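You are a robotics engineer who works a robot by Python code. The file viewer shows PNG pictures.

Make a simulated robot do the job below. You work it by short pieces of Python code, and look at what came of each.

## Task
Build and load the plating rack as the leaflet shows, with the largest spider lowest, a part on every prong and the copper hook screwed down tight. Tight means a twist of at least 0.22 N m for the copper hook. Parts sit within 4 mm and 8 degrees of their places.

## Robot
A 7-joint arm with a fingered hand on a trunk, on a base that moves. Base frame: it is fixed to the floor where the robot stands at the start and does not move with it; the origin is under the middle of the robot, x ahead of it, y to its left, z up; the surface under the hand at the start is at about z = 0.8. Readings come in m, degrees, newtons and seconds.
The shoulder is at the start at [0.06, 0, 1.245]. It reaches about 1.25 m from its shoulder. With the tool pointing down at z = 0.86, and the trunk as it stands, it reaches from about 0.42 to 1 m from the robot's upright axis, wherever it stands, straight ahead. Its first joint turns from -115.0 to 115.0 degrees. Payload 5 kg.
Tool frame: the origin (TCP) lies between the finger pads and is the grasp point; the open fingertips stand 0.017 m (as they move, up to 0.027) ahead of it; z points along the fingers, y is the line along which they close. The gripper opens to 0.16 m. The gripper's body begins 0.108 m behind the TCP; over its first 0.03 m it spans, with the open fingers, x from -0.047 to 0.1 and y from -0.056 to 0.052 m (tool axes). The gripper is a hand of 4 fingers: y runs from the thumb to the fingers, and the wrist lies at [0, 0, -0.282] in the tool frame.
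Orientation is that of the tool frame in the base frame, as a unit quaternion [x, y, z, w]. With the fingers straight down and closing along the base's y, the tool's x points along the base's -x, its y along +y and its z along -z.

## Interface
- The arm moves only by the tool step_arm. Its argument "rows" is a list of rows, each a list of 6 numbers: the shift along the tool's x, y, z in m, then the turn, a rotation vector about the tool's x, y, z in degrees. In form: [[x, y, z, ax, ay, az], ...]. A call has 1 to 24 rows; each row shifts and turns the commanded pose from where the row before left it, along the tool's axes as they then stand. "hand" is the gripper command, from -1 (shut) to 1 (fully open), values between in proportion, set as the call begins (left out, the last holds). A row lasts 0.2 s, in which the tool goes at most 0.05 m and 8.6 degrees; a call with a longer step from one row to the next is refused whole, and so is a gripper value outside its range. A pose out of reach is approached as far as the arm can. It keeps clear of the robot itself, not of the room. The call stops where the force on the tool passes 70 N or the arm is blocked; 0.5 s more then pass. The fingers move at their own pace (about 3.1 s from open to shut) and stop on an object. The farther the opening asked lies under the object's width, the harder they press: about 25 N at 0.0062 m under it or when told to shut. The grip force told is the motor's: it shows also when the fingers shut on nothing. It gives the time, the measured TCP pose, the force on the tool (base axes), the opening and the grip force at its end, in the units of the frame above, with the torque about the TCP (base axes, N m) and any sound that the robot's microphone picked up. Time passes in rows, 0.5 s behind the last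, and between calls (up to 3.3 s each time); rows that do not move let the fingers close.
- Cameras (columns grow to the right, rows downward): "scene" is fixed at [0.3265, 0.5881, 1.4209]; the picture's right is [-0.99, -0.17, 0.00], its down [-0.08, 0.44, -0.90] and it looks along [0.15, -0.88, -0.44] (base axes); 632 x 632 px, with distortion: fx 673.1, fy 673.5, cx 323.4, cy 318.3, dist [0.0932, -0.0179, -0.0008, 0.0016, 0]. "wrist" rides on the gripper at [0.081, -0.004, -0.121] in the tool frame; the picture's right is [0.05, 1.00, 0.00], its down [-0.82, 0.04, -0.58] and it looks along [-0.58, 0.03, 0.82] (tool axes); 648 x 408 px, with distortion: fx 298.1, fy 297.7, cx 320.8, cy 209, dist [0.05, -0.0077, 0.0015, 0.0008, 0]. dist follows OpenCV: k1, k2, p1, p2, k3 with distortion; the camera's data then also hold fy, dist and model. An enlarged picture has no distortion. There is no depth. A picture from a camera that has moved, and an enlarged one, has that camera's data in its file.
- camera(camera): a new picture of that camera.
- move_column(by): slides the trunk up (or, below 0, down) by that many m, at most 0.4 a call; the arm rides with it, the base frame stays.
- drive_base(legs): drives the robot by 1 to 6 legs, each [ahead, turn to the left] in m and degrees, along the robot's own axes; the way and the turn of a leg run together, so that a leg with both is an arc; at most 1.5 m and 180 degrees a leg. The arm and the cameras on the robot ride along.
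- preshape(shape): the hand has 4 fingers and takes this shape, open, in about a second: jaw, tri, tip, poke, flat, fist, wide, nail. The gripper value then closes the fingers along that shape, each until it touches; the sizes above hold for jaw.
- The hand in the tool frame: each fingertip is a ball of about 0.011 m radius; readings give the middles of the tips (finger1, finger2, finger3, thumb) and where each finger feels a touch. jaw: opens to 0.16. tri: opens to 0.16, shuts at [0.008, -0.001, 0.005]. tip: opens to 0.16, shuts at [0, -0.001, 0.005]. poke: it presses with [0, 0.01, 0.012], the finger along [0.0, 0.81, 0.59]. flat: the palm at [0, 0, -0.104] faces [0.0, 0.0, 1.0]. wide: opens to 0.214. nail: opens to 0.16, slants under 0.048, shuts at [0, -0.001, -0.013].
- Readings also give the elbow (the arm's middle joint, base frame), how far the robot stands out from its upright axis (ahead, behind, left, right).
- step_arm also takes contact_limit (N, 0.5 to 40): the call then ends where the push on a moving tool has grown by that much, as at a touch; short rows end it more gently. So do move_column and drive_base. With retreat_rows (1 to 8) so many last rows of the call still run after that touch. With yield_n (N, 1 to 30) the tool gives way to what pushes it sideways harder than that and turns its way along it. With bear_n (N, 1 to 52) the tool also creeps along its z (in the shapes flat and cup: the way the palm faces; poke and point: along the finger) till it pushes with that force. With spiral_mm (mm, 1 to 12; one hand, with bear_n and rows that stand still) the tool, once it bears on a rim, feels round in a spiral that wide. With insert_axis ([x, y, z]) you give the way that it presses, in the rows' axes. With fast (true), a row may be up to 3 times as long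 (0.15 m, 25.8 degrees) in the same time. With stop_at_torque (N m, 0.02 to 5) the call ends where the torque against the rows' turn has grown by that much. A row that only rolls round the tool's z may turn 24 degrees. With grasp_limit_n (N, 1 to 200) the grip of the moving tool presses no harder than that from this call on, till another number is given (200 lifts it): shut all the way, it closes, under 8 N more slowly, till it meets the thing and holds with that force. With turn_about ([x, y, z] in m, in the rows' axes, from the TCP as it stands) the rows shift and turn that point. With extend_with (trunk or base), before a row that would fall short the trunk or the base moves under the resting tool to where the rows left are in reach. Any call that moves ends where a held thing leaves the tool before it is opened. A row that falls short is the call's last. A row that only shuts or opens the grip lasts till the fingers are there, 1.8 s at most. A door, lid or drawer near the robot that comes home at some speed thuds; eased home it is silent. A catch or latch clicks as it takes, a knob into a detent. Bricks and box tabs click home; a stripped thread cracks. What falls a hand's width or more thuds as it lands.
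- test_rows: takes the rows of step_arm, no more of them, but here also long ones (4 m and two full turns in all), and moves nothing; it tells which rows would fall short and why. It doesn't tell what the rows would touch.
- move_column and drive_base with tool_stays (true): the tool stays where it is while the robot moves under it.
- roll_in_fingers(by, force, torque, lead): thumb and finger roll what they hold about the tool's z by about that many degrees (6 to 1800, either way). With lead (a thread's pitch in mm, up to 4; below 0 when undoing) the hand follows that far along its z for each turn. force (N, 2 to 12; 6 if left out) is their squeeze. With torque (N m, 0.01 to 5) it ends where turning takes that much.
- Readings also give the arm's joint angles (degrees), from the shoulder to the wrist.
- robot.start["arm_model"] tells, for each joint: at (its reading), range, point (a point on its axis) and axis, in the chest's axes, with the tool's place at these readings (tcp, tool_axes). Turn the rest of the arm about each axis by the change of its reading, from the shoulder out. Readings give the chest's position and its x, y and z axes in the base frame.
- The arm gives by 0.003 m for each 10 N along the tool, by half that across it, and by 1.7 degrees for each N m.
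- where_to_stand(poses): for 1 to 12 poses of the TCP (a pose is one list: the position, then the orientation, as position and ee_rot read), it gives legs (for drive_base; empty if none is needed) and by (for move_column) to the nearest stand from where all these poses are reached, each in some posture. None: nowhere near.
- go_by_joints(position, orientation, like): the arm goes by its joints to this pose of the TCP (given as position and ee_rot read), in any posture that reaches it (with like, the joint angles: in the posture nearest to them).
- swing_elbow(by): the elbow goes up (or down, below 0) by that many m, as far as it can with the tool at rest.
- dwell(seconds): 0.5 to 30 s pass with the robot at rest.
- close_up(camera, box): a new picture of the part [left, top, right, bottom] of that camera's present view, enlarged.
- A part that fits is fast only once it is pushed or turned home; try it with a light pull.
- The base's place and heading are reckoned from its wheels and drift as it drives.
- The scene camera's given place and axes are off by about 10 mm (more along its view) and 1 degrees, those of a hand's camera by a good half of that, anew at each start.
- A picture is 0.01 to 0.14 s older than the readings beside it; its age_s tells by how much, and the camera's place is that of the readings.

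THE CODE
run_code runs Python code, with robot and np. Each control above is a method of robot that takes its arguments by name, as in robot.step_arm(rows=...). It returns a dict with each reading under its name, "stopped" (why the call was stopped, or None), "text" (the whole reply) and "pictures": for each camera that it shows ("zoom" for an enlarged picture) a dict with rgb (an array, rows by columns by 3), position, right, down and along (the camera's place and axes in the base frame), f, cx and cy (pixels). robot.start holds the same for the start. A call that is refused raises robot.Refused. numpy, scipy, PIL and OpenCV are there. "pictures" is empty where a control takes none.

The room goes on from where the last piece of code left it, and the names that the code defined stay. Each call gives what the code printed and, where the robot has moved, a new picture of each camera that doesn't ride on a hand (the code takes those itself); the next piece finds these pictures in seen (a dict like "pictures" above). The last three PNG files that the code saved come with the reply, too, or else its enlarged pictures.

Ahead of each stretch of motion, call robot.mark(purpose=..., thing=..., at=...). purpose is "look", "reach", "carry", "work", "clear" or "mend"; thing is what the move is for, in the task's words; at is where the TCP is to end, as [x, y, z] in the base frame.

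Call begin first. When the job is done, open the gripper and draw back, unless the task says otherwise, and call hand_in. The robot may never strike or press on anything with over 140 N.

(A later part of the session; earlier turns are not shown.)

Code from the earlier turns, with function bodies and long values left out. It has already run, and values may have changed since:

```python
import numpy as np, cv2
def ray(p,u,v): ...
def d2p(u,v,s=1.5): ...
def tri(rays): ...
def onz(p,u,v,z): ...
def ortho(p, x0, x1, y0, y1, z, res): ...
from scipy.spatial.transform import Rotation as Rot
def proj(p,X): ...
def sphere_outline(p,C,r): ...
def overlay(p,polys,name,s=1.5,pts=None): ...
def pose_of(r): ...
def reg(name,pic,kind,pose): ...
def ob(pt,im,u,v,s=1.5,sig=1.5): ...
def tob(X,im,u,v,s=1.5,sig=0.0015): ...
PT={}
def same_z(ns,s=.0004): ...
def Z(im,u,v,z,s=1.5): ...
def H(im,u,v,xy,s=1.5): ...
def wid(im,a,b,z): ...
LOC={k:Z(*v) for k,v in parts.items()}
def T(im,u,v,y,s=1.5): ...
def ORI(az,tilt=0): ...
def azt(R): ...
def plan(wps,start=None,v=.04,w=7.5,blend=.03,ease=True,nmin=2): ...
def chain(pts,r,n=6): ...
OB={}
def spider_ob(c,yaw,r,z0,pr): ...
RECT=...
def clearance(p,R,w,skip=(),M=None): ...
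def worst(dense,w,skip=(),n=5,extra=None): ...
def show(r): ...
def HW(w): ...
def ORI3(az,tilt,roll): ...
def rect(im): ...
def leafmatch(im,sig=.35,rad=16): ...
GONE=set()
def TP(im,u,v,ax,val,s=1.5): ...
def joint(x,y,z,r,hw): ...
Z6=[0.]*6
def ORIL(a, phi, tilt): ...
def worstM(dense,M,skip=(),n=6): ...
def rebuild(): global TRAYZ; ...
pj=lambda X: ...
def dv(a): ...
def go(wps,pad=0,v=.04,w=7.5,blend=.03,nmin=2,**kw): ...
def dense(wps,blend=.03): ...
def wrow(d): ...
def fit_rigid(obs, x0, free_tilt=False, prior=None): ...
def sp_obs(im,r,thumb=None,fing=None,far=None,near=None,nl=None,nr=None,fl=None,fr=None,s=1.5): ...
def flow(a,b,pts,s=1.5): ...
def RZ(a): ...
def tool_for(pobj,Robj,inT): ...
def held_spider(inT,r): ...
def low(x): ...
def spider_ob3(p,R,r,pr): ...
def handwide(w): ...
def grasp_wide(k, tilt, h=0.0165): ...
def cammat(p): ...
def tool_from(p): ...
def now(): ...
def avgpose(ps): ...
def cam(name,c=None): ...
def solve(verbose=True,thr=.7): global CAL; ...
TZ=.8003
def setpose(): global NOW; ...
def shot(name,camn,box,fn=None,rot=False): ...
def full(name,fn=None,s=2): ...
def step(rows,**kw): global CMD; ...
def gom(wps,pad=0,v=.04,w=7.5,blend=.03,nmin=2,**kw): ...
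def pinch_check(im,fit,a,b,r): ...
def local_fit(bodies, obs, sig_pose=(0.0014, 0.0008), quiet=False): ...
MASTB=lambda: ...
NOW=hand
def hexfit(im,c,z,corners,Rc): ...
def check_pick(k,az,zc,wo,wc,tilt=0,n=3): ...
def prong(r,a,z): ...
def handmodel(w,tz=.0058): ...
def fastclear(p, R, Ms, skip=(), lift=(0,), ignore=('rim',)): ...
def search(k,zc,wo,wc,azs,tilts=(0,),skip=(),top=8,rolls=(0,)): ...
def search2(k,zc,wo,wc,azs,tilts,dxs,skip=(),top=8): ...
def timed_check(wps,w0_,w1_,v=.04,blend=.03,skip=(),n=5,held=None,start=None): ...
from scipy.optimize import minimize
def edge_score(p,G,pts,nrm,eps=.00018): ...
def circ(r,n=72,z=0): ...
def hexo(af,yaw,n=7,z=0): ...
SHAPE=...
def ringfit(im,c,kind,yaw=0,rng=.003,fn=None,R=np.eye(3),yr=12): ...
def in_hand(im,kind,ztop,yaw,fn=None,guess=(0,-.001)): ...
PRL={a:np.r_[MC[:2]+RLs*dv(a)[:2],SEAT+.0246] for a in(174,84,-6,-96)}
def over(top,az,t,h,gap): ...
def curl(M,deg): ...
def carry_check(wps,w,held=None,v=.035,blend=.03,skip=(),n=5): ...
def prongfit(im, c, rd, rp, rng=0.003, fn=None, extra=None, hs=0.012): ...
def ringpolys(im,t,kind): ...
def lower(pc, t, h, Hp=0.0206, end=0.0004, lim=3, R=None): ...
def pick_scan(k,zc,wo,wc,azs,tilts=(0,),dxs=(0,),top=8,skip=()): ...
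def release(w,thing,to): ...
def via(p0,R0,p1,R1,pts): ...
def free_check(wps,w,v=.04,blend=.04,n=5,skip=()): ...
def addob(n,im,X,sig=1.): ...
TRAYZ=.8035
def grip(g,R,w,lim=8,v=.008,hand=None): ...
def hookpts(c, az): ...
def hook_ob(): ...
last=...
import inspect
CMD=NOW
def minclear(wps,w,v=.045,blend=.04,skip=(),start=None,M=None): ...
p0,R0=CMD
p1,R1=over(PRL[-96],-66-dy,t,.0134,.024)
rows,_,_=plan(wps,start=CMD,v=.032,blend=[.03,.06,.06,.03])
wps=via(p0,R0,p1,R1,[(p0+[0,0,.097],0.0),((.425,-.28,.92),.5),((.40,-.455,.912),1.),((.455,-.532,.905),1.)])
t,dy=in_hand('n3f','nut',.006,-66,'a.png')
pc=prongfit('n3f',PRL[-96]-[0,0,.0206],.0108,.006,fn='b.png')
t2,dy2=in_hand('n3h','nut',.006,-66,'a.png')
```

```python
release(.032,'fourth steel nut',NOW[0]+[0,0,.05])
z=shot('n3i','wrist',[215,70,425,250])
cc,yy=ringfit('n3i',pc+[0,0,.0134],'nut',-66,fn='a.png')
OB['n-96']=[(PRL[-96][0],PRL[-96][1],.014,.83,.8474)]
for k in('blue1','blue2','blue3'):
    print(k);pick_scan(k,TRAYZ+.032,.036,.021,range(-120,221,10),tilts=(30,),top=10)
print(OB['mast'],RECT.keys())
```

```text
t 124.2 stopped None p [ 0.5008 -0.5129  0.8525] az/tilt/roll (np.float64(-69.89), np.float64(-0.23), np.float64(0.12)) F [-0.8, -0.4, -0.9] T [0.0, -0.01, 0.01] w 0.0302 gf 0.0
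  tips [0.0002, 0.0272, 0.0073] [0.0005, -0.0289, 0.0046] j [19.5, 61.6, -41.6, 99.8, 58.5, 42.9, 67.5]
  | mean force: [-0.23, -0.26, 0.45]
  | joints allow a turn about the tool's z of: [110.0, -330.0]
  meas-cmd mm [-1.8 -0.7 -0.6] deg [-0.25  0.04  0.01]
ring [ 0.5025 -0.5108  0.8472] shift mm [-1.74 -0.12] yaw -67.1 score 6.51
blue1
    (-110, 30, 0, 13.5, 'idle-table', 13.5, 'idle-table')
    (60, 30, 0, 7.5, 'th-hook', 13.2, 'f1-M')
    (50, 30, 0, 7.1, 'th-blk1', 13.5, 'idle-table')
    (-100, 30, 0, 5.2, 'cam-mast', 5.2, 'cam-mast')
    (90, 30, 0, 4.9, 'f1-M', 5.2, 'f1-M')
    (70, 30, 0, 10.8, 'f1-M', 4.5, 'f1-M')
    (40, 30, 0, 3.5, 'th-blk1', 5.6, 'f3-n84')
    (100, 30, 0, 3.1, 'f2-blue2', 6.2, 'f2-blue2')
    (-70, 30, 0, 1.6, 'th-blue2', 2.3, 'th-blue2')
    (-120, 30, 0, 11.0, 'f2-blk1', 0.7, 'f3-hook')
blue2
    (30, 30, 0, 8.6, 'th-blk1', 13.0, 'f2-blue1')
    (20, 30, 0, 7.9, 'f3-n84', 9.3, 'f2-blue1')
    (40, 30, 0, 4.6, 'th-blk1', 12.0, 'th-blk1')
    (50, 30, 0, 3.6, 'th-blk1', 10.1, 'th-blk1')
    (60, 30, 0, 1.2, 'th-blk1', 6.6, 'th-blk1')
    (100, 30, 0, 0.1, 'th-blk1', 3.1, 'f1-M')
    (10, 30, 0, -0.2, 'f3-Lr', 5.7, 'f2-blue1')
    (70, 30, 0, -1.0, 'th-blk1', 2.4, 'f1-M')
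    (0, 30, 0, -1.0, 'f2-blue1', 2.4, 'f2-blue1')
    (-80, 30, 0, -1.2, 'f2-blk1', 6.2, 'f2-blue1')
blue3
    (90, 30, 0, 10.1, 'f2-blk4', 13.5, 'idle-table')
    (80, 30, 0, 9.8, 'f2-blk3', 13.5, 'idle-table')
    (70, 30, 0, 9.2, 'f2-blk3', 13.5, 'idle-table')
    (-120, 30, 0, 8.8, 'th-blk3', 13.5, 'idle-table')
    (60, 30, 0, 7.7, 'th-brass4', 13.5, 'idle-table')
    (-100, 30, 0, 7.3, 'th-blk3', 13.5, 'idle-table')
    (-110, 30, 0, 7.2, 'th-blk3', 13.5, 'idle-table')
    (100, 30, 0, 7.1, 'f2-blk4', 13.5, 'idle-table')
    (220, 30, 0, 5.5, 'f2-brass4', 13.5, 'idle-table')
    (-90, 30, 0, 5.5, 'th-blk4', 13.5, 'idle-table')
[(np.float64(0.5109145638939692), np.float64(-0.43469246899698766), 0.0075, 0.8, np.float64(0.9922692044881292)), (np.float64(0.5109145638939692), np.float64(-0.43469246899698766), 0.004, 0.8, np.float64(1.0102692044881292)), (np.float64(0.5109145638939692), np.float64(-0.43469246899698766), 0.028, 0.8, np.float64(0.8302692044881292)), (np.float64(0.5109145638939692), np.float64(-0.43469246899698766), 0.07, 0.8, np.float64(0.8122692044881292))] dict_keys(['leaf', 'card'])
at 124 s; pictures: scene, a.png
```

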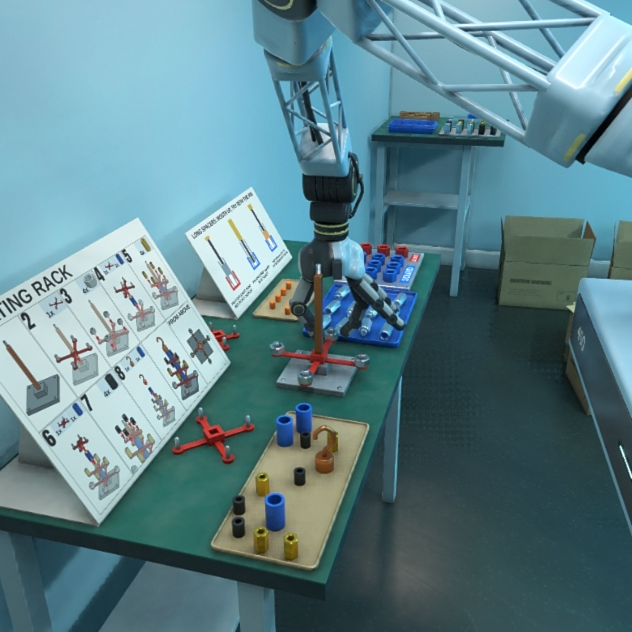

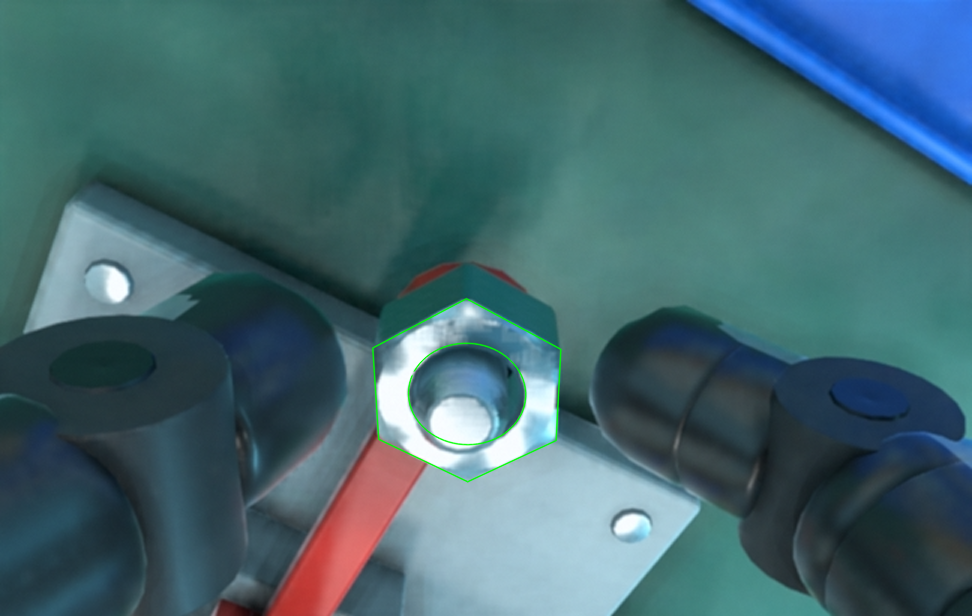

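```python
p0,R0=CMD
def pose7(p,R): return [float(v) for v in p]+[float(v) for v in Rot.from_matrix(R).as_quat()]
Rb=ORI(-110,30);gb=np.array([*LOC['blue1'][:2],TRAYZ+.032])-Rb@[0,-.001,.005]
p1=gb+[0,0,.05]
wps=via(p0,R0,p1,Rb,[(p0+[0,0,.055],0.0),((.445,-.53,.915),0.),((.395,-.45,.92),.1),((.41,-.29,.93),.8)])
rows=free_check(wps,.036,v=.045,n=8,skip=('n-96',))
print(robot.test_rows(rows=rows+[[float(v) for v in Rb.T@[0,0,-.05]]+[0,0,0]])['text'])
for az in(-110,-100,-90,-80,-70):
    R=ORI(az,30);ps=[np.array([*PT['top'][:2],z])-R@[0,-.001,.005] for z in np.arange(1.05,.8777,-.004)]
    print(az,[q for q in worstM((ps,[R]*len(ps)),curl(handmodel(.022),15),(),10) if not q[0].endswith('table')][:6])
```

```text
13 rows [('th-Lr', 11.4), ('f2-Lr', 12.0), ('palm-mast', 12.9), ('th-mast', 22.3), ('f2-mast', 31.0), ('cam-mast', 32.2), ('th-blue1', 33.6), ('f2-blue1', 33.6)]
every row is in reach
fingertips at the last pose, as now bent (base frame): [[0.374, -0.256, 0.837], [0.477, -0.255, 0.834], [0.394, -0.207, 0.865], [0.529, -0.275, 0.836]]
-110 [('th-mast', 2.5), ('f2-mast', 4.5), ('f1-n174', 6.6), ('f1-Lr', 8.3), ('palm-mast', 12.5), ('f2-Lr', 21.6)]
-100 [('th-mast', 2.5), ('f2-mast', 4.5), ('f1-n174', 9.3), ('palm-mast', 12.5), ('f1-Lr', 13.1), ('f2-Lr', 21.6)]
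-90 [('th-mast', 2.5), ('f2-mast', 4.5), ('palm-mast', 12.5), ('f1-n174', 17.5), ('f2-Lr', 21.6), ('th-Lr', 21.7)]
-80 [('th-mast', 2.5), ('f2-mast', 4.5), ('palm-mast', 12.5), ('f2-Lr', 21.6), ('th-Lr', 21.7), ('f1-n174', 29.1)]
-70 [('th-mast', 2.5), ('f2-mast', 4.5), ('palm-mast', 12.5), ('f2-Lr', 21.6), ('th-Lr', 21.7), ('f3-mast', 29.6)]
at 124 s; pictures: scene
```

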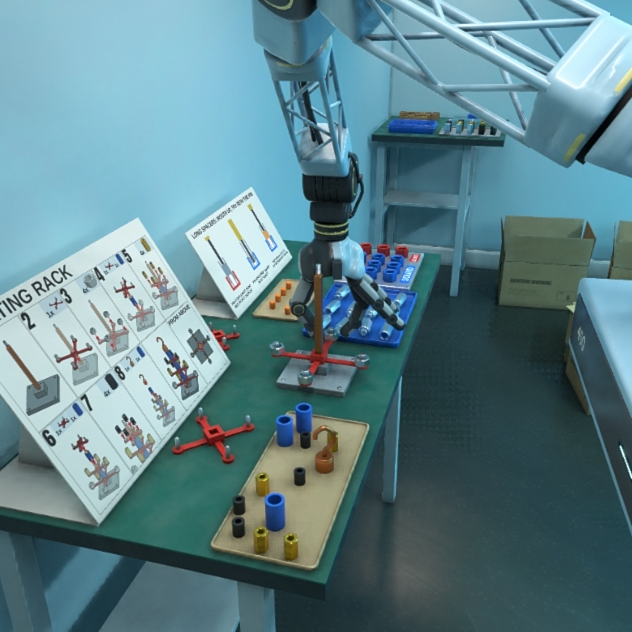

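```python
robot.mark(purpose='reach',thing='first blue spacer',at=[float(v) for v in gb])
r=step(rows,hand=HW(.036))
z=shot('b1a','wrist',[190,50,450,260])
print(SHAPE)
c,_=ringfit('b1a',[*LOC['blue1'][:2],TRAYZ+.040],'blu',0,fn='a.png')
im=full('wrist','w.png')
```

```text
t 127.4 stopped None p [ 0.5021 -0.2673  0.889 ] az/tilt/roll (np.float64(250.0), np.float64(29.83), np.float64(0.19)) F [0.8, -0.9, -0.1] T [-0.05, 0.0, -0.01] w 0.0339 gf 0.1
  tips [-0.0005, 0.0276, 0.0082] [-0.0002, -0.0303, 0.0042] j [15.8, 53.4, -36.0, 117.5, 69.9, 61.3, 96.3]
  | joints allow a turn about the tool's z of: [80.0, -360.0]
  meas-cmd mm [ 0.2 -0.1 -0.8] deg [-0.09  0.24 -0.  ]
{'nut': {'r': [0.0077], 'af': 0.024, 'h': 0.013}, 'bra': {'r': [0.0039, 0.005], 'af': 0.016, 'h': 0.028}, 'blk': {'r': [0.0041, 0.0079], 'af': None, 'h': 0.02}, 'blu': {'r': [0.0088, 0.0122], 'af': None, 'h': 0.04}}
ring [ 0.504  -0.2625  0.8435] shift mm [0.27 2.7 ] yaw 0.8 score 5.75
at 127 s; pictures: scene, a.png, w.png
```

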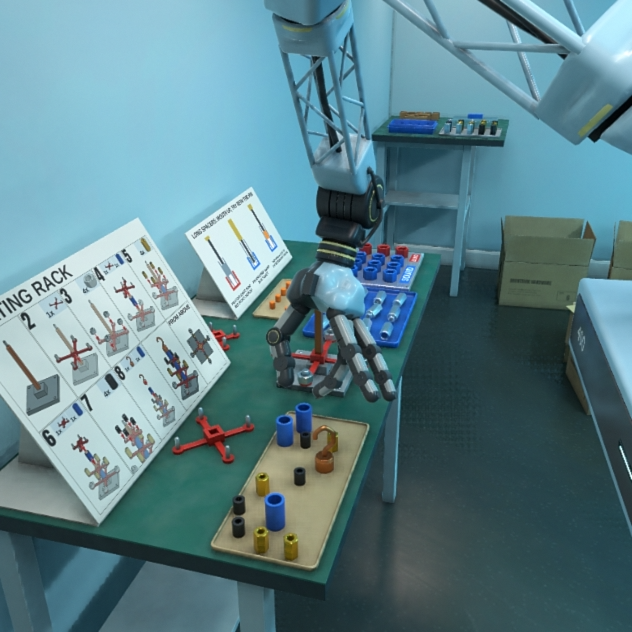

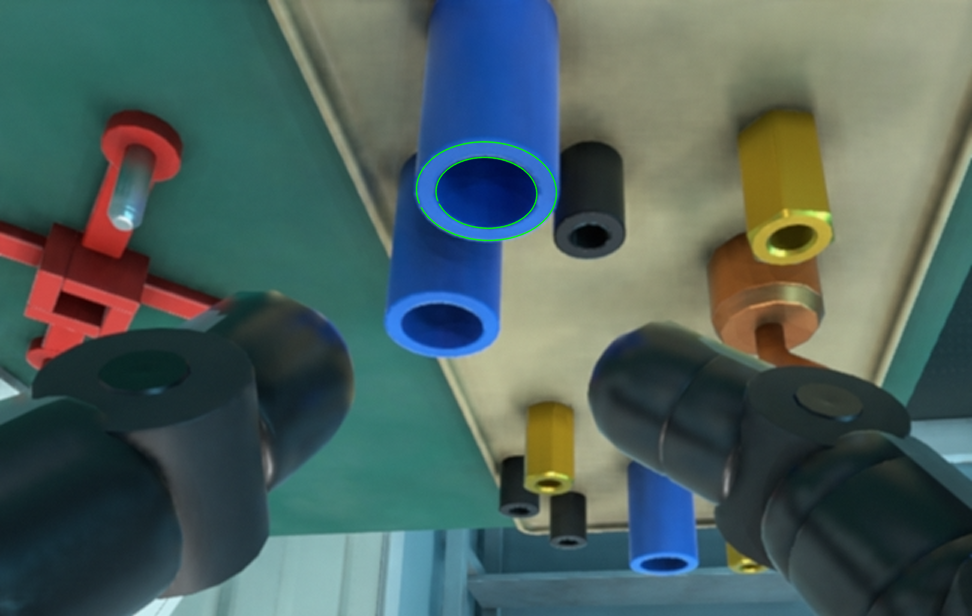

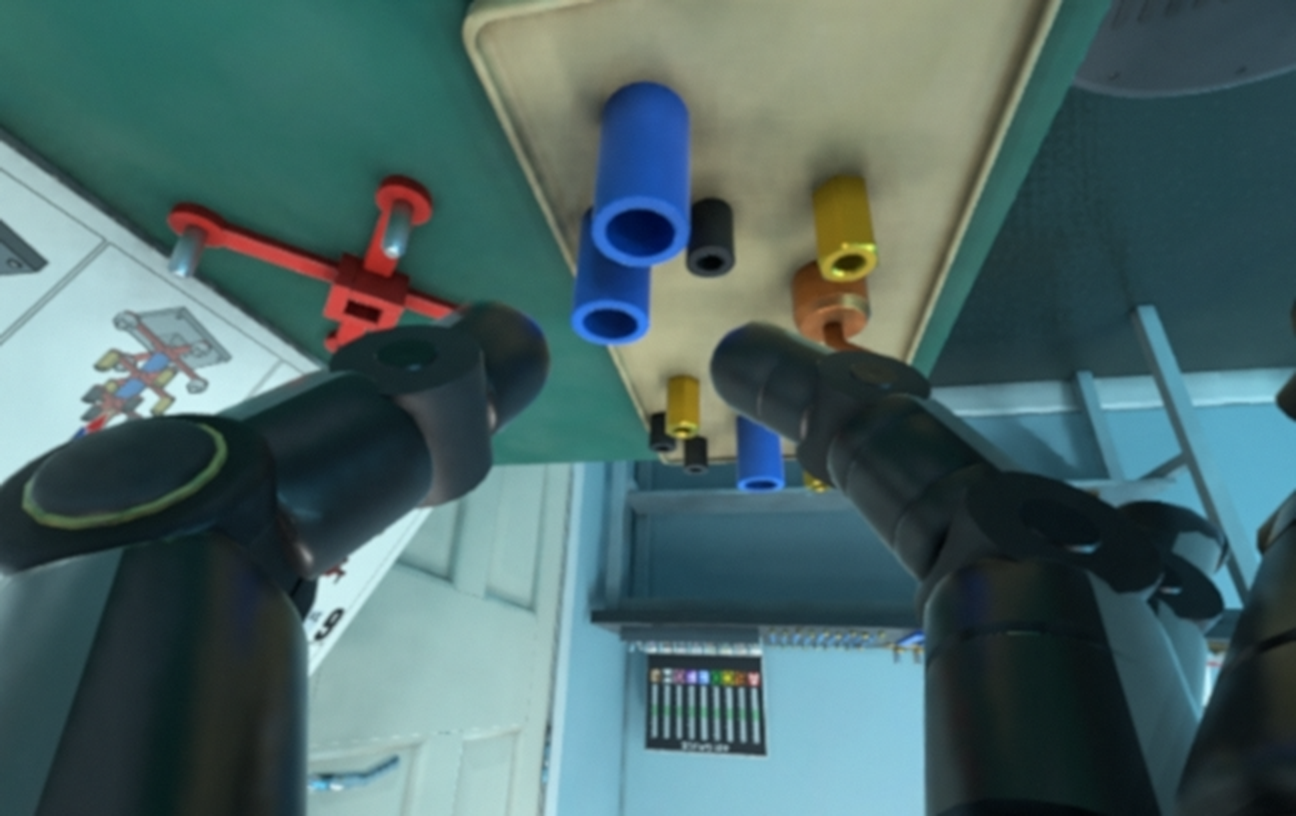

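```python
def cyl_model(p,c,A,ro,ri,h,frac=(0.05,.95),bottom=True):
    # c: top centre, A: axes (z up along the part)
    d=A.T@(p['position']-c);a0=np.degrees(np.arctan2(d[1],d[0]));half=np.degrees(np.arccos(min(1,ro/np.hypot(d[0],d[1]))))
    def arc(r,z,a,b,n):
        N=np.array([dv(a0+t) for t in np.linspace(a,b,n)]);return N*r+[0,0,z],N
    ms=[arc(ro,0,0,360,48)]
    if ri: ms.append(arc(ri,0,0,360,48))
    if bottom: ms.append(arc(ro,-h,-half,half,30))
    for s in(-1,1): n=dv(a0+half*s);ms.append((np.array([n*ro+[0,0,-z] for z in np.linspace(h*frac[0],h*frac[1],20)]),np.tile(n,(20,1))))
    return [(c+m[0]@A.T,m[1]@A.T) for m in ms]
def cylfit(im,c,ro,ri,h,tilt=False,fn=None,frac=(.05,.95),bottom=True,free=(1,1,1),rng=.002):
    p=cam(im);G=cv2.GaussianBlur(p['rgb'].astype(np.float32),(0,0),.9);c=np.array(c,float)
    al=(c-p['position']);al/=np.linalg.norm(al);rt=np.cross(al,[0,0,1]);rt/=np.linalg.norm(rt);up=np.cross(rt,al);B=np.stack([rt,up,al],1)
    def get(x):
        A=Rot.from_rotvec(np.radians([x[3],x[4],0])).as_matrix() if tilt else np.eye(3)
        return c+B@(np.array(x[:3])*free*.001),A
    def sc(x,e=.0002):
        ms=cyl_model(p,*get(x),ro,ri,h,frac,bottom);return edge_score(p,G,np.vstack([m[0] for m in ms]),np.vstack([m[1] for m in ms]),e)
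    n=5 if tilt else 3;gs=np.arange(-rng,rng+1e-9,.0004)*1000
    x0=max(([a,b,d,0,0][:n] for a in gs for b in gs for d in((-3,0,3) if free[2] else(0,))),key=lambda x:sc(x,.0004))
    for e in(.0004,.0002):
        s=minimize(lambda x:-sc(x,e),x0,method='Nelder-Mead',options=dict(initial_simplex=np.array(x0)+np.vstack([np.zeros(n),np.diag([.3,.3,1.5,1,1][:n])]),xatol=.02,fatol=1e-3));x0=s.x
    cc,A=get(s.x)
    if fn: overlay(p,[proj(p,m[0]) for m in cyl_model(p,cc,A,ro,ri,h,frac,bottom)],fn)
    print('cyl',np.round(cc,4),'x',np.round(s.x,2),'axis',np.round(np.degrees(A[:2,2]),2),'score',round(-s.fun,2));return cc,A
z=shot('b1b','wrist',[230,30,410,210])
cc,A=cylfit('b1b',c,.0122,.0088,.040,fn='a.png')
cc2,A=cylfit('b1b',c,.0120,.0088,.040)
cc3,A=cylfit('b1b',c,.0122,.0088,.040,tilt=True)
```

```text
cyl [ 0.5031 -0.2647  0.8457] x [-0.12  0.07 -3.21] axis [0. 0.] score 5.97
cyl [ 0.5028 -0.2656  0.8466] x [-0.15  0.08 -4.56] axis [0. 0.] score 5.8
cyl [ 0.503  -0.2652  0.8461] x [-0.06 -0.01 -3.87  0.61  0.04] axis [ 0.04 -0.61] score 6.02
at 127 s; pictures: a.png
```

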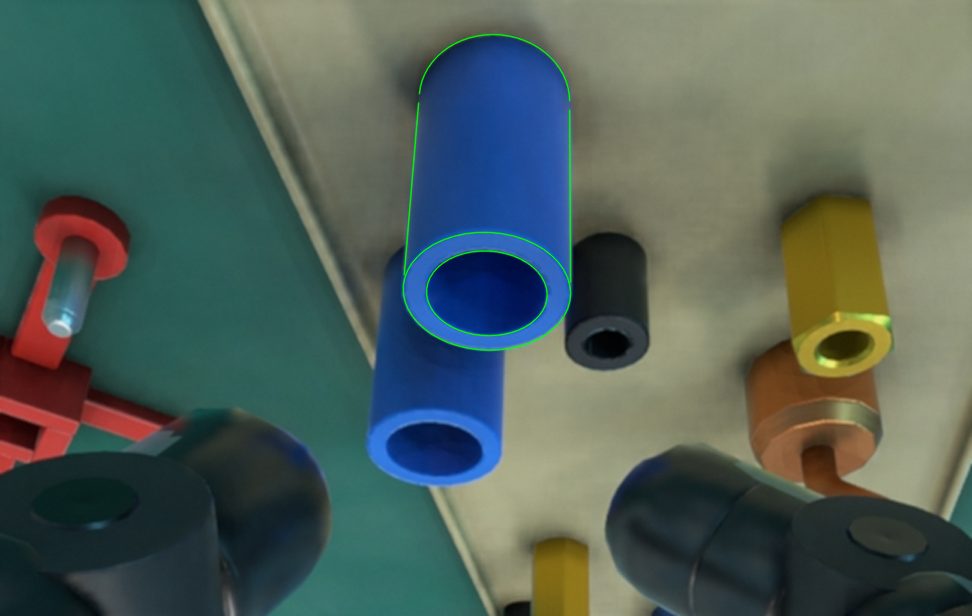

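```python
gb=np.array([.5033,-.2644,.8368])-Rb@[0,-.0013,.005]
r=gom([(gb,Rb)],v=.018)
z=shot('b1c','wrist',[220,70,420,240])
cc,A=cylfit('b1c',[.5033,-.2644,.845],.0123,.0088,.040,fn='a.png',frac=(.5,.95))
print(NOW[1].T@(cc-[0,0,.008]-NOW[0]))
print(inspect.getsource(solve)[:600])
```

```text
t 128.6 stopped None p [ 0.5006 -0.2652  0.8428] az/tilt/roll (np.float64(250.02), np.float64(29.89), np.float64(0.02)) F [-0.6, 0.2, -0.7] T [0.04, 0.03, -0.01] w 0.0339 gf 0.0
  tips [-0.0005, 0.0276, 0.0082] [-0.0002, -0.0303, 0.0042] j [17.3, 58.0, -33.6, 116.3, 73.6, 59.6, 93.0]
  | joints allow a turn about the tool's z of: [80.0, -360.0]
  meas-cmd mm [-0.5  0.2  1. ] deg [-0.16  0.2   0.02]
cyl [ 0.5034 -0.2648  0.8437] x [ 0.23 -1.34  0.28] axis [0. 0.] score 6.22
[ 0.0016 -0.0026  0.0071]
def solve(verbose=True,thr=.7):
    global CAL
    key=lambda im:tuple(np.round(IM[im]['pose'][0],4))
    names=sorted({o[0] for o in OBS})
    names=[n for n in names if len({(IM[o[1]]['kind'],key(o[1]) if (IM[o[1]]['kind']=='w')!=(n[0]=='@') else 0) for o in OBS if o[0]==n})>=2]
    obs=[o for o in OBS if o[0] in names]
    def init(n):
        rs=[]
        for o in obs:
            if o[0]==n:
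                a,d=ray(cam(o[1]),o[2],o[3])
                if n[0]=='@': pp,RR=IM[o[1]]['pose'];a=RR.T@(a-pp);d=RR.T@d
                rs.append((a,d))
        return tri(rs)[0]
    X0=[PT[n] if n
at 129 s; pictures: scene, a.png
```

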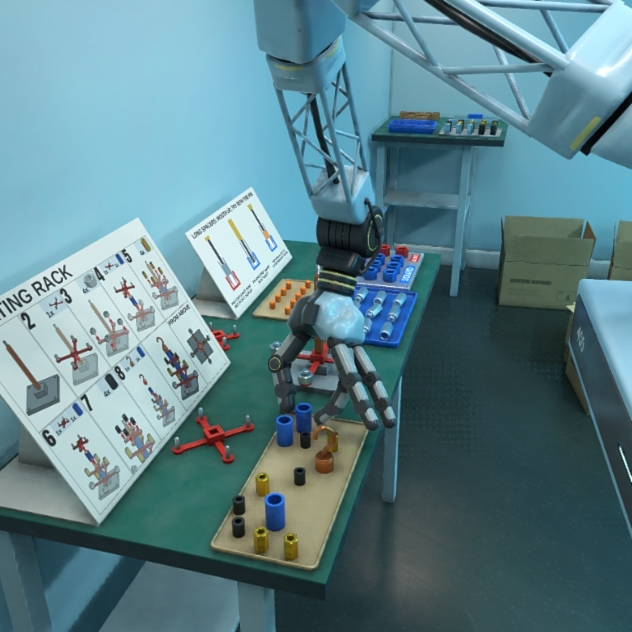

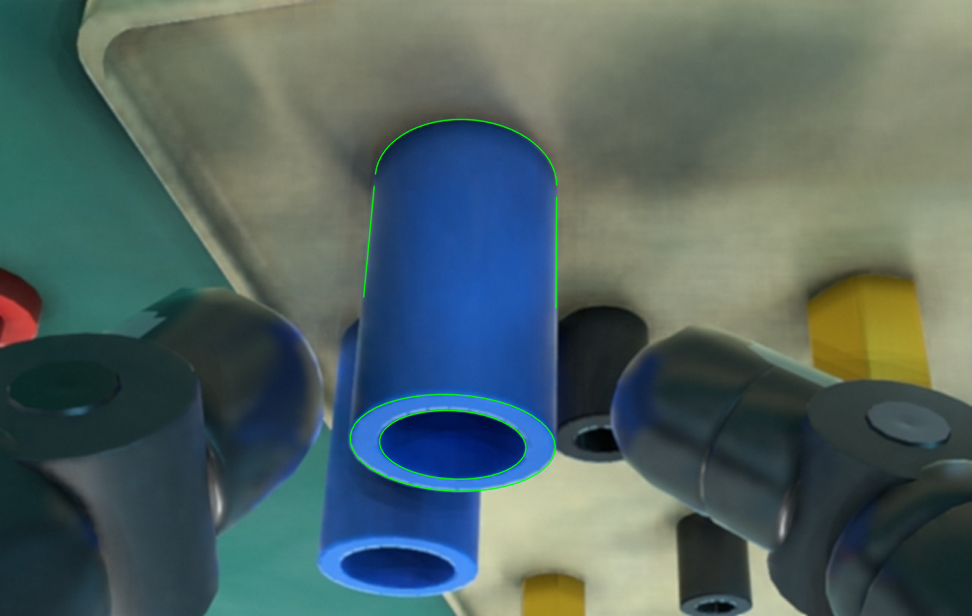

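```python
r=step([[.0012,-.001,.0014,0,0,0],[.0004,-.0003,.0005,0,0,0],Z6],hand=HW(.012),grasp_limit_n=9)
z=shot('b1d','wrist',[220,70,420,240])
cc,A=cylfit('b1d',cc,.0123,.0088,.040,fn='a.png',frac=(.55,.95),tilt=True)
tb=NOW[1].T@(cc-NOW[0]);Ab=NOW[1].T@A;print(tb,Ab[:,2],NOW[1].T@(cc-[0,0,.008]-NOW[0]))
p0,R0=CMD;TOP=PT['top'].copy()
R1=ORI(-88,30);p1=TOP+[0,0,.012+.040]-R1@tb
wps=via(p0,R0,p1,R1,[(p0+[0,0,.06],0.),((.50,-.29,1.06),.6)])
held=[[*(tb-Ab[:,2]*s),.0125] for s in(.0125,.02,.0275)]+[[*(tb-Ab@[.009*np.cos(a),.009*np.sin(a),.037]),.003] for a in np.arange(0,6.28,.785)]
rows=carry_check(wps,.022,held=held,v=.035,blend=.05,skip=('blue1',),n=6)
print(robot.test_rows(rows=rows)['text'])
```

```text
t 129.7 stopped None p [ 0.5023 -0.2648  0.8395] az/tilt/roll (np.float64(250.04), np.float64(29.95), np.float64(0.11)) F [0.4, 0.7, 0.0] T [0.02, -0.03, 0.01] w 0.0207 gf 9.2
  tips [0.0003, 0.0197, 0.0062] [0.0005, -0.023, 0.004] j [17.4, 58.3, -33.4, 116.0, 73.8, 59.5, 93.0]
  | touch: [-, [0.0019, 0.0126, 0.0045], -, [-0.0018, -0.0133, 0.0046]]
  | joints allow a turn about the tool's z of: [80.0, -360.0]
  meas-cmd mm [0.1 1.4 0.1] deg [-0.07  0.26  0.04]
cyl [ 0.5042 -0.2639  0.8446] x [0.4  1.34 0.64 0.48 0.51] axis [ 0.51 -0.48] score 6.28
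[-0.0048 -0.0015 -0.0029] [-0.4947 -0.0099 -0.869 ] [-0.0008 -0.0015  0.004 ]
12 rows [('f1-rim', 4.3), ('held-mast', 12.0), ('f2-blk1', 14.1), ('held-blue2', 15.8), ('f3-hook', 17.2), ('th-rim', 17.3)]
every row is in reach
fingertips at the last pose, as now bent (base frame): [[0.395, -0.471, 1.047], [0.489, -0.436, 1.051], [0.395, -0.418, 1.076], [0.531, -0.435, 1.053]]
at 130 s; pictures: scene, a.png
```

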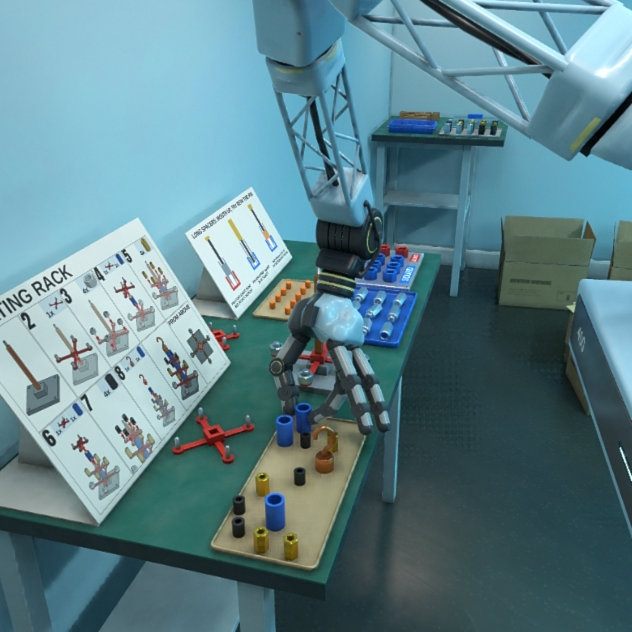

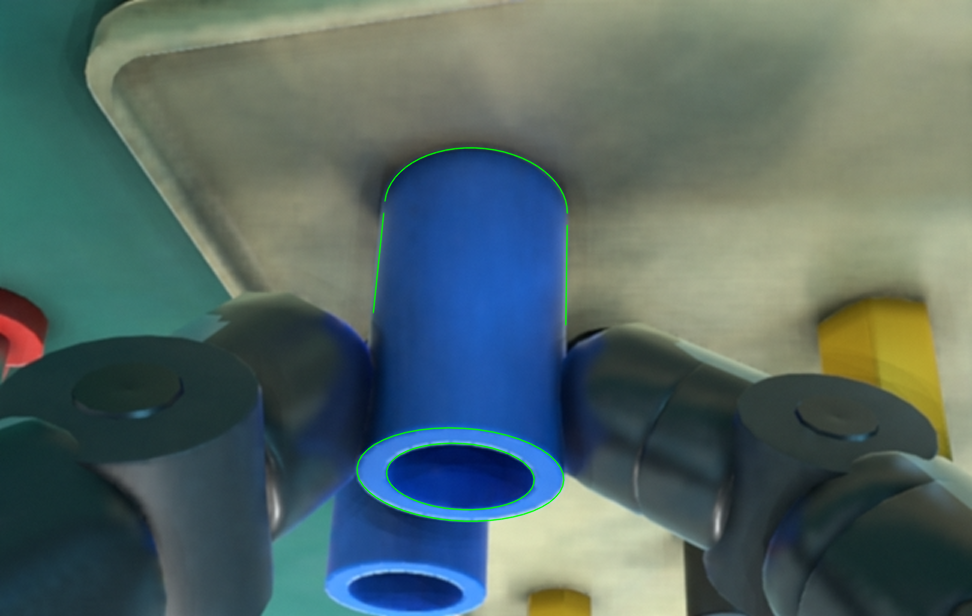

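```python
robot.mark(purpose='carry',thing='first blue spacer',at=[float(v) for v in p1-[0,0,.176]])
wps=via(p0,R0,p1,R1,[(p0+[0,0,.06],0.),((.50,-.29,1.068),.6)])
r=go(wps,v=.035,blend=.05)
GONE.add('blue1');OB.pop('blue1',None)
z=shot('b1e','wrist',[200,20,440,240])
cc,A=cylfit('b1e',NOW[0]+NOW[1]@tb,.0123,.0088,.040,frac=(.55,.95),tilt=True)
tb=NOW[1].T@(cc-NOW[0]);Ab=NOW[1].T@A;print(tb,Ab[:,2])
p=cam('b1e')
polys=[proj(p,m[0]) for m in cyl_model(p,cc,A,.0123,.0088,.04)]+[proj(p,m[0]) for m in cyl_model(p,TOP,np.eye(3),.004,0,.016)]
overlay(p,polys,'a.png')
u=proj(cam('b1e'),TOP[None])
zs=shot('b1s','scene',[285,205,355,305]);p=cam('b1s')
polys=[proj(p,m[0]) for m in cyl_model(p,cc,A,.0123,.0088,.04)]+[proj(p,m[0]) for m in cyl_model(p,TOP,np.eye(3),.004,0,.016)]
overlay(p,polys,'b.png')
```

```text
t 132.6 stopped None p [ 0.5095 -0.4373  1.0574] az/tilt/roll (np.float64(-87.88), np.float64(30.33), np.float64(0.1)) F [-0.2, -0.1, -0.1] T [-0.02, -0.01, -0.01] w 0.0205 gf 9.2
  tips [0.0003, 0.0197, 0.0062] [0.0005, -0.023, 0.004] j [24.2, 50.7, -42.7, 90.2, 43.7, 85.2, 96.6]
  | touch: [-, [0.0012, 0.0116, 0.0053], -, [-0.0011, -0.0127, 0.0042]]
  | joints allow a turn about the tool's z of: [90.0, -350.0]
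  meas-cmd mm [-0.   0.2  0.1] deg [0.33 0.11 0.12]
cyl [ 0.5113 -0.4348  1.0624] x [-0.01  0.14  0.43  0.62  0.35] axis [ 0.35 -0.62] score 6.83
[-0.0052 -0.0015 -0.0026] [-0.4949 -0.0055 -0.8689]
at 133 s; pictures: scene, a.png, b.png
```

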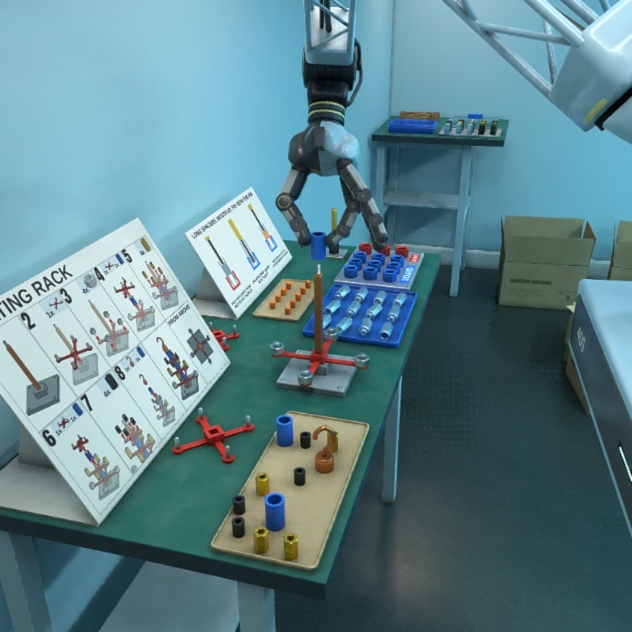

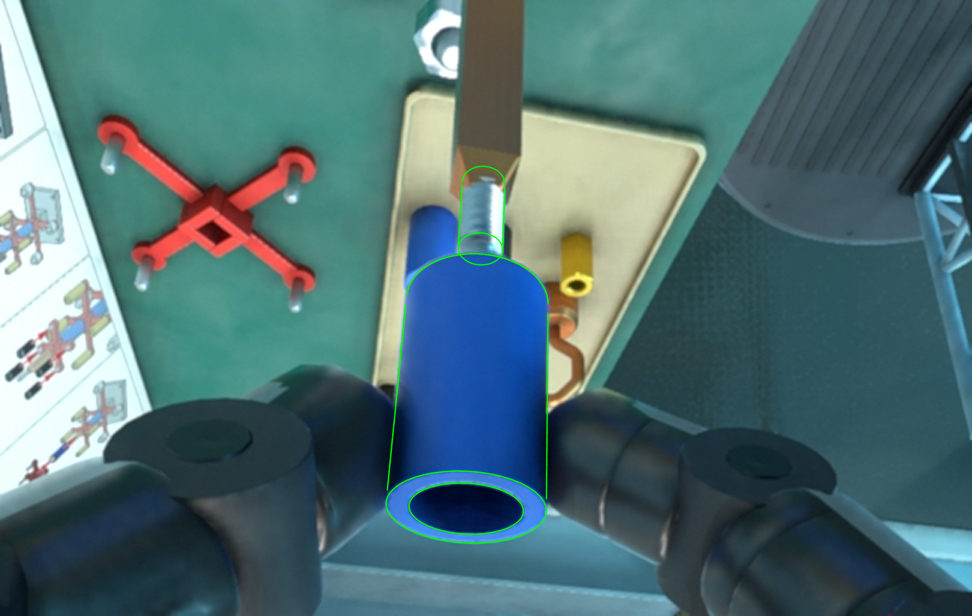

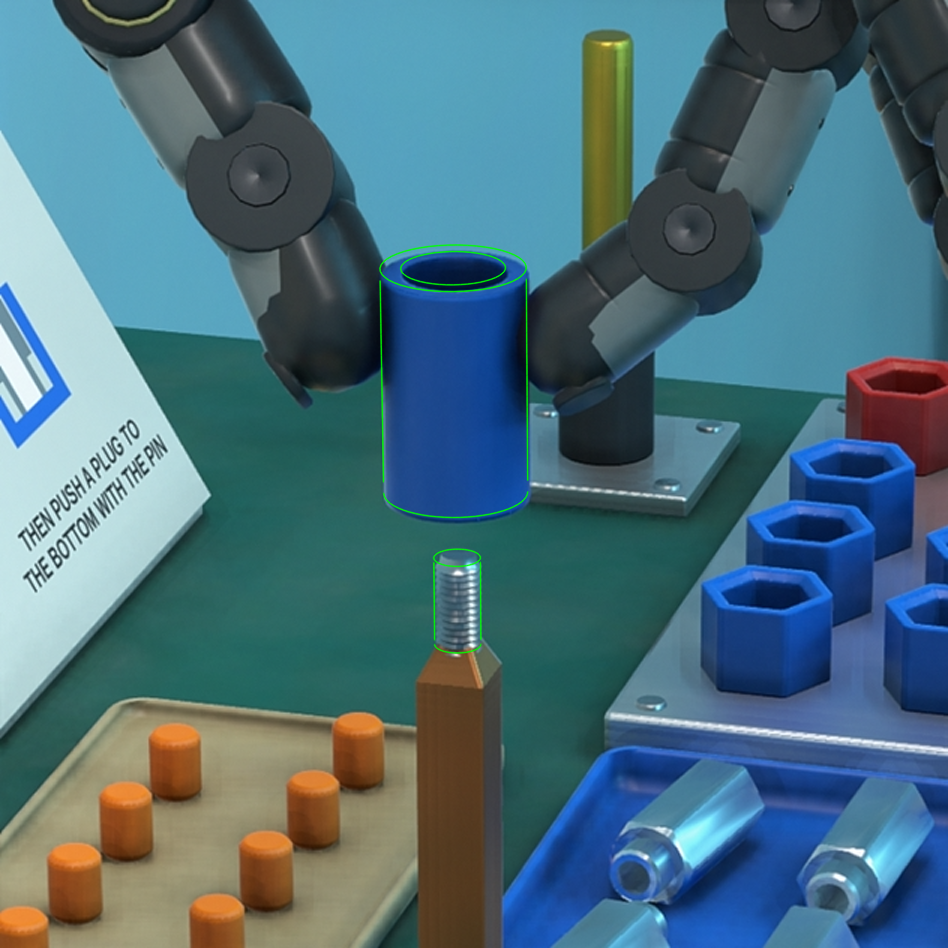

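```python
rows=[wrow([-.0003,.0011,-.004])]+[wrow([0,0,-.005])]*9+[Z6,Z6]
r=step(rows,contact_limit=4)
z=shot('b1f','wrist',[200,20,440,240])
cc,A=cylfit('b1f',NOW[0]+NOW[1]@tb,.0123,.0088,.040,frac=(.55,.95),tilt=True,fn='a.png')
print(NOW[1].T@(cc-NOW[0]),tb)
```

```text
t 135.2 stopped None p [ 0.5098 -0.4376  1.0079] az/tilt/roll (np.float64(-88.03), np.float64(30.33), np.float64(0.14)) F [0.0, -0.7, -0.1] T [0.0, 0.05, -0.03] w 0.0205 gf 9.2
  tips [0.0003, 0.0197, 0.0062] [0.0005, -0.023, 0.004] j [24.8, 54.3, -41.6, 90.9, 46.0, 82.1, 94.6]
  | mean force: [0.24, -0.27, -0.06]
  | touch: [-, [0.0021, 0.0114, 0.0047], -, [-0.0012, -0.0134, 0.004]]
  | joints allow a turn about the tool's z of: [90.0, -350.0]
  meas-cmd mm [ 0.6 -1.2 -0.4] deg [ 0.33  0.15 -0.03]
cyl [ 0.5108 -0.4347  1.0132] x [ 0.04 -0.03 -0.75  1.19  0.08] axis [ 0.08 -1.19] score 6.66
[-0.0047 -0.0015 -0.0033] [-0.0052 -0.0015 -0.0026]
at 135 s; pictures: scene, a.png
```

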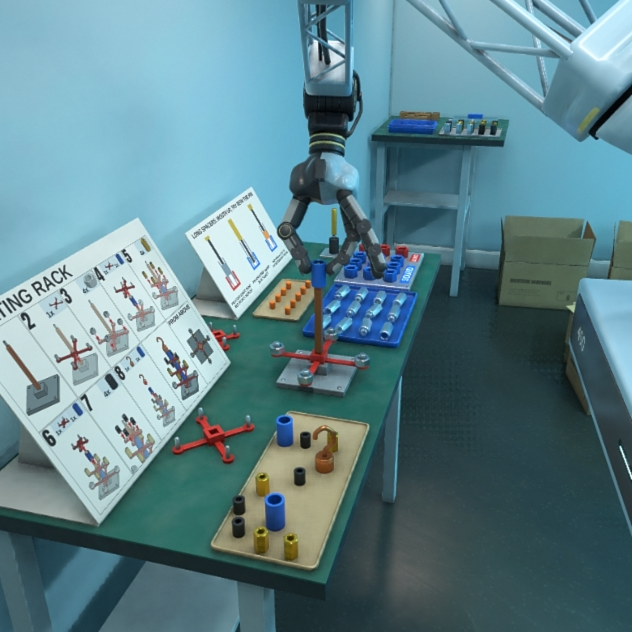

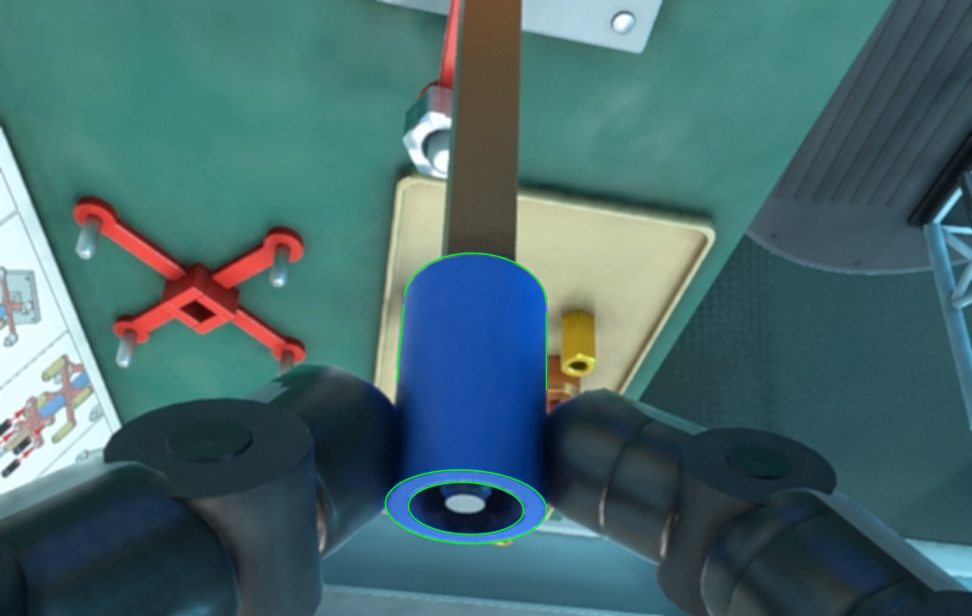

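```python
rows=[wrow([0,0,-d]) for d in(.006,.012,.014,.014,.014,.014,.014,.011,.006)]
r=step(rows)
print(NOW[0]+NOW[1]@tb)
if np.linalg.norm(last['contact_force'])<5:
    r=step([wrow([0,0,-d]) for d in(.005,.005,.005,.004,.003,.002,.002)]+[Z6,Z6],contact_limit=3)
z=shot('b1g','wrist',[200,20,440,240])
cc,A=cylfit('b1g',NOW[0]+NOW[1]@tb,.0123,.0088,.040,frac=(.55,.95),tilt=True,fn='a.png')
print(NOW[1].T@(cc-NOW[0]),tb)
zs=shot('b1t','scene',[260,240,380,400],'b.png')
```

```text
t 137.5 stopped None p [ 0.5087 -0.4357  0.9035] az/tilt/roll (np.float64(-87.8), np.float64(29.84), np.float64(0.08)) F [1.0, 0.6, -0.5] T [-0.01, 0.01, 0.0] w 0.0188 gf 8.4
  tips [0.0, 0.0194, 0.0064] [0.0002, -0.0219, 0.004] j [26.7, 62.2, -38.0, 90.0, 50.4, 75.7, 91.6]
  | touch: [-, [0.0017, 0.0119, 0.0047], -, [-0.0016, -0.0118, 0.0049]]
  | joints allow a turn about the tool's z of: [90.0, -340.0]
  meas-cmd mm [-0.5  0.7  0.2] deg [-0.16  0.08  0.2 ]
[ 0.5102 -0.4335  0.9089]
t 139.5 stopped stopped in row 8: the force on the tool changed by as much as was asked; the commanded pose now lies on the row's line, as far along as the tool got p [ 0.5099 -0.4372  0.8813] az/tilt/roll (np.float64(-87.9), np.float64(29.74), np.float64(0.03)) F [0.9, -1.4, 2.0] T [0.04, 0.02, -0.01] w 0.0188 gf 8.8
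  tips [0.0, 0.0194, 0.0064] [0.0002, -0.0219, 0.004] j [27.3, 64.0, -37.1, 89.2, 51.1, 74.5, 91.2]
  | touch: [-, [0.0013, 0.0117, 0.0046], -, [-0.0025, -0.0113, 0.0051]]
  | joints allow a turn about the tool's z of: [90.0, -340.0]
  | stopped in row 8: the force on the tool changed by as much as was asked; the commanded pose now lies on the row's line, as far along as the tool got
cyl [ 0.5106 -0.4346  0.8865] x [-0.65  0.02 -0.22 -0.39 -0.32] axis [-0.32  0.39] score 5.3
[-0.0051 -0.0008 -0.0028] [-0.0052 -0.0015 -0.0026]
at 140 s; pictures: scene, a.png, b.png
```

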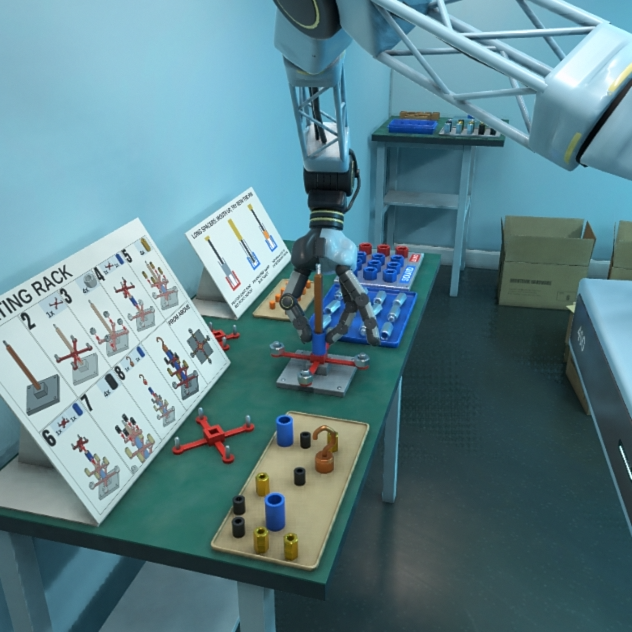

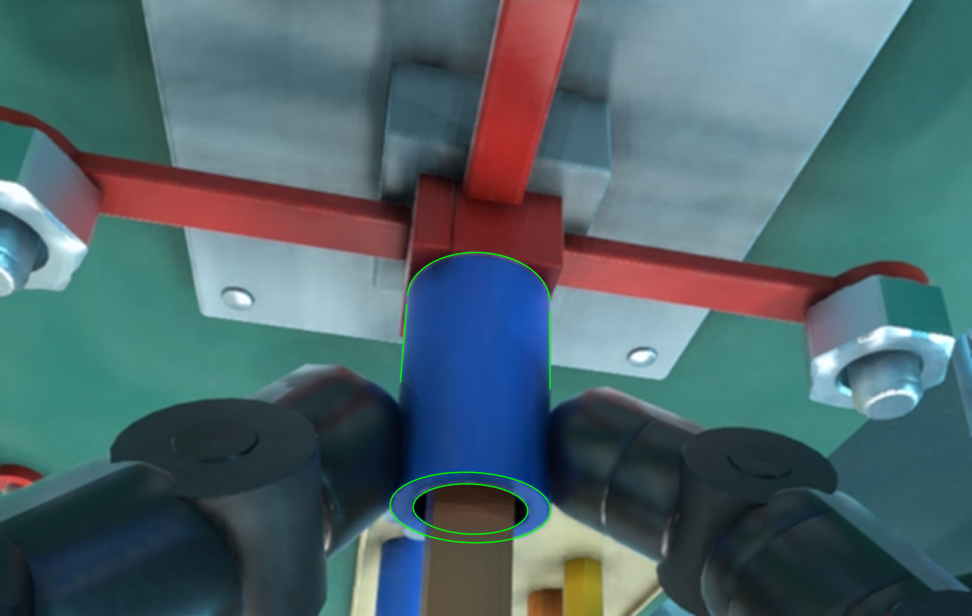

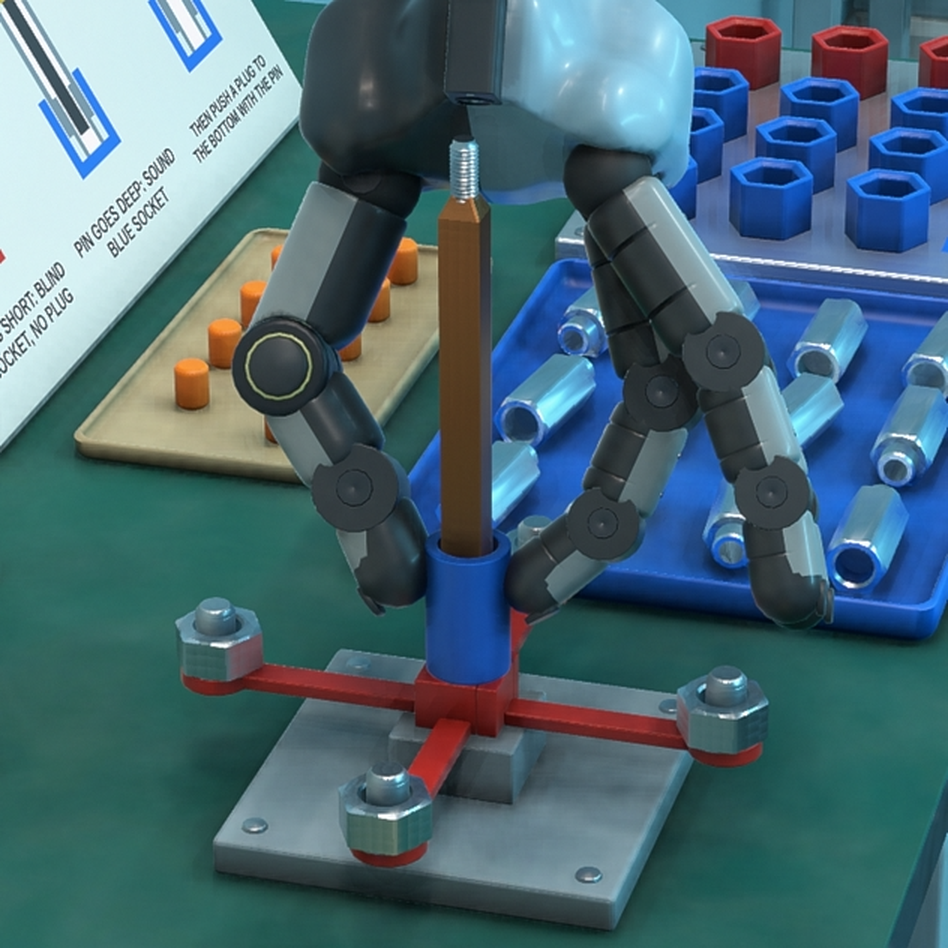

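```python
MH=np.mean([PT['Mp%d'%i] for i in(1,2,3,4)],0);print(MH,[np.round(PT['Mp%d'%i],4) for i in(1,2,3,4)])
def spider_polys(p,c,yaw,Rr,rd,rp,A=None):
    # c: bottom centre of the hub
    A=RZ(yaw) if A is None else A;out=[]
    sq=lambda h,z:np.array([[h,h,z],[-h,h,z],[-h,-h,z],[h,-h,z],[h,h,z]])
    for q in(sq(.0123,.016),sq(.0064,.016)): out.append(proj(p,c+q@A.T))
    for k in range(4):
        o=Rr*dv(90*k)
        for r,z in((rd,.004),(rp,.004),(rp*.75,.024)): out.append(proj(p,c+(o+[0,0,z]+circ(r,33)[0])@A.T))
    return out
zs=shot('ms','scene',[165,395,265,475]);p=cam('ms');overlay(p,spider_polys(p,np.array([*MH[:2],TZ]),39.3,.0555,.0085,.0035),'a.png')
p=cam('b1e');overlay(p,spider_polys(p,np.array([*MH[:2],TZ]),39.3,.0555,.0085,.0035),'b.png')
p=cam('b1a');overlay(p,spider_polys(p,np.array([*MH[:2],TZ]),39.3,.0555,.0085,.0035),'c.png')
```

```text
[ 0.6333 -0.2211  0.8237] [array([ 0.6686, -0.2644,  0.8237]), array([ 0.5898, -0.2564,  0.8238]), array([ 0.5981, -0.1776,  0.8238]), array([ 0.6766, -0.186 ,  0.8235])]
at 140 s; pictures: a.png, b.png, c.png
```

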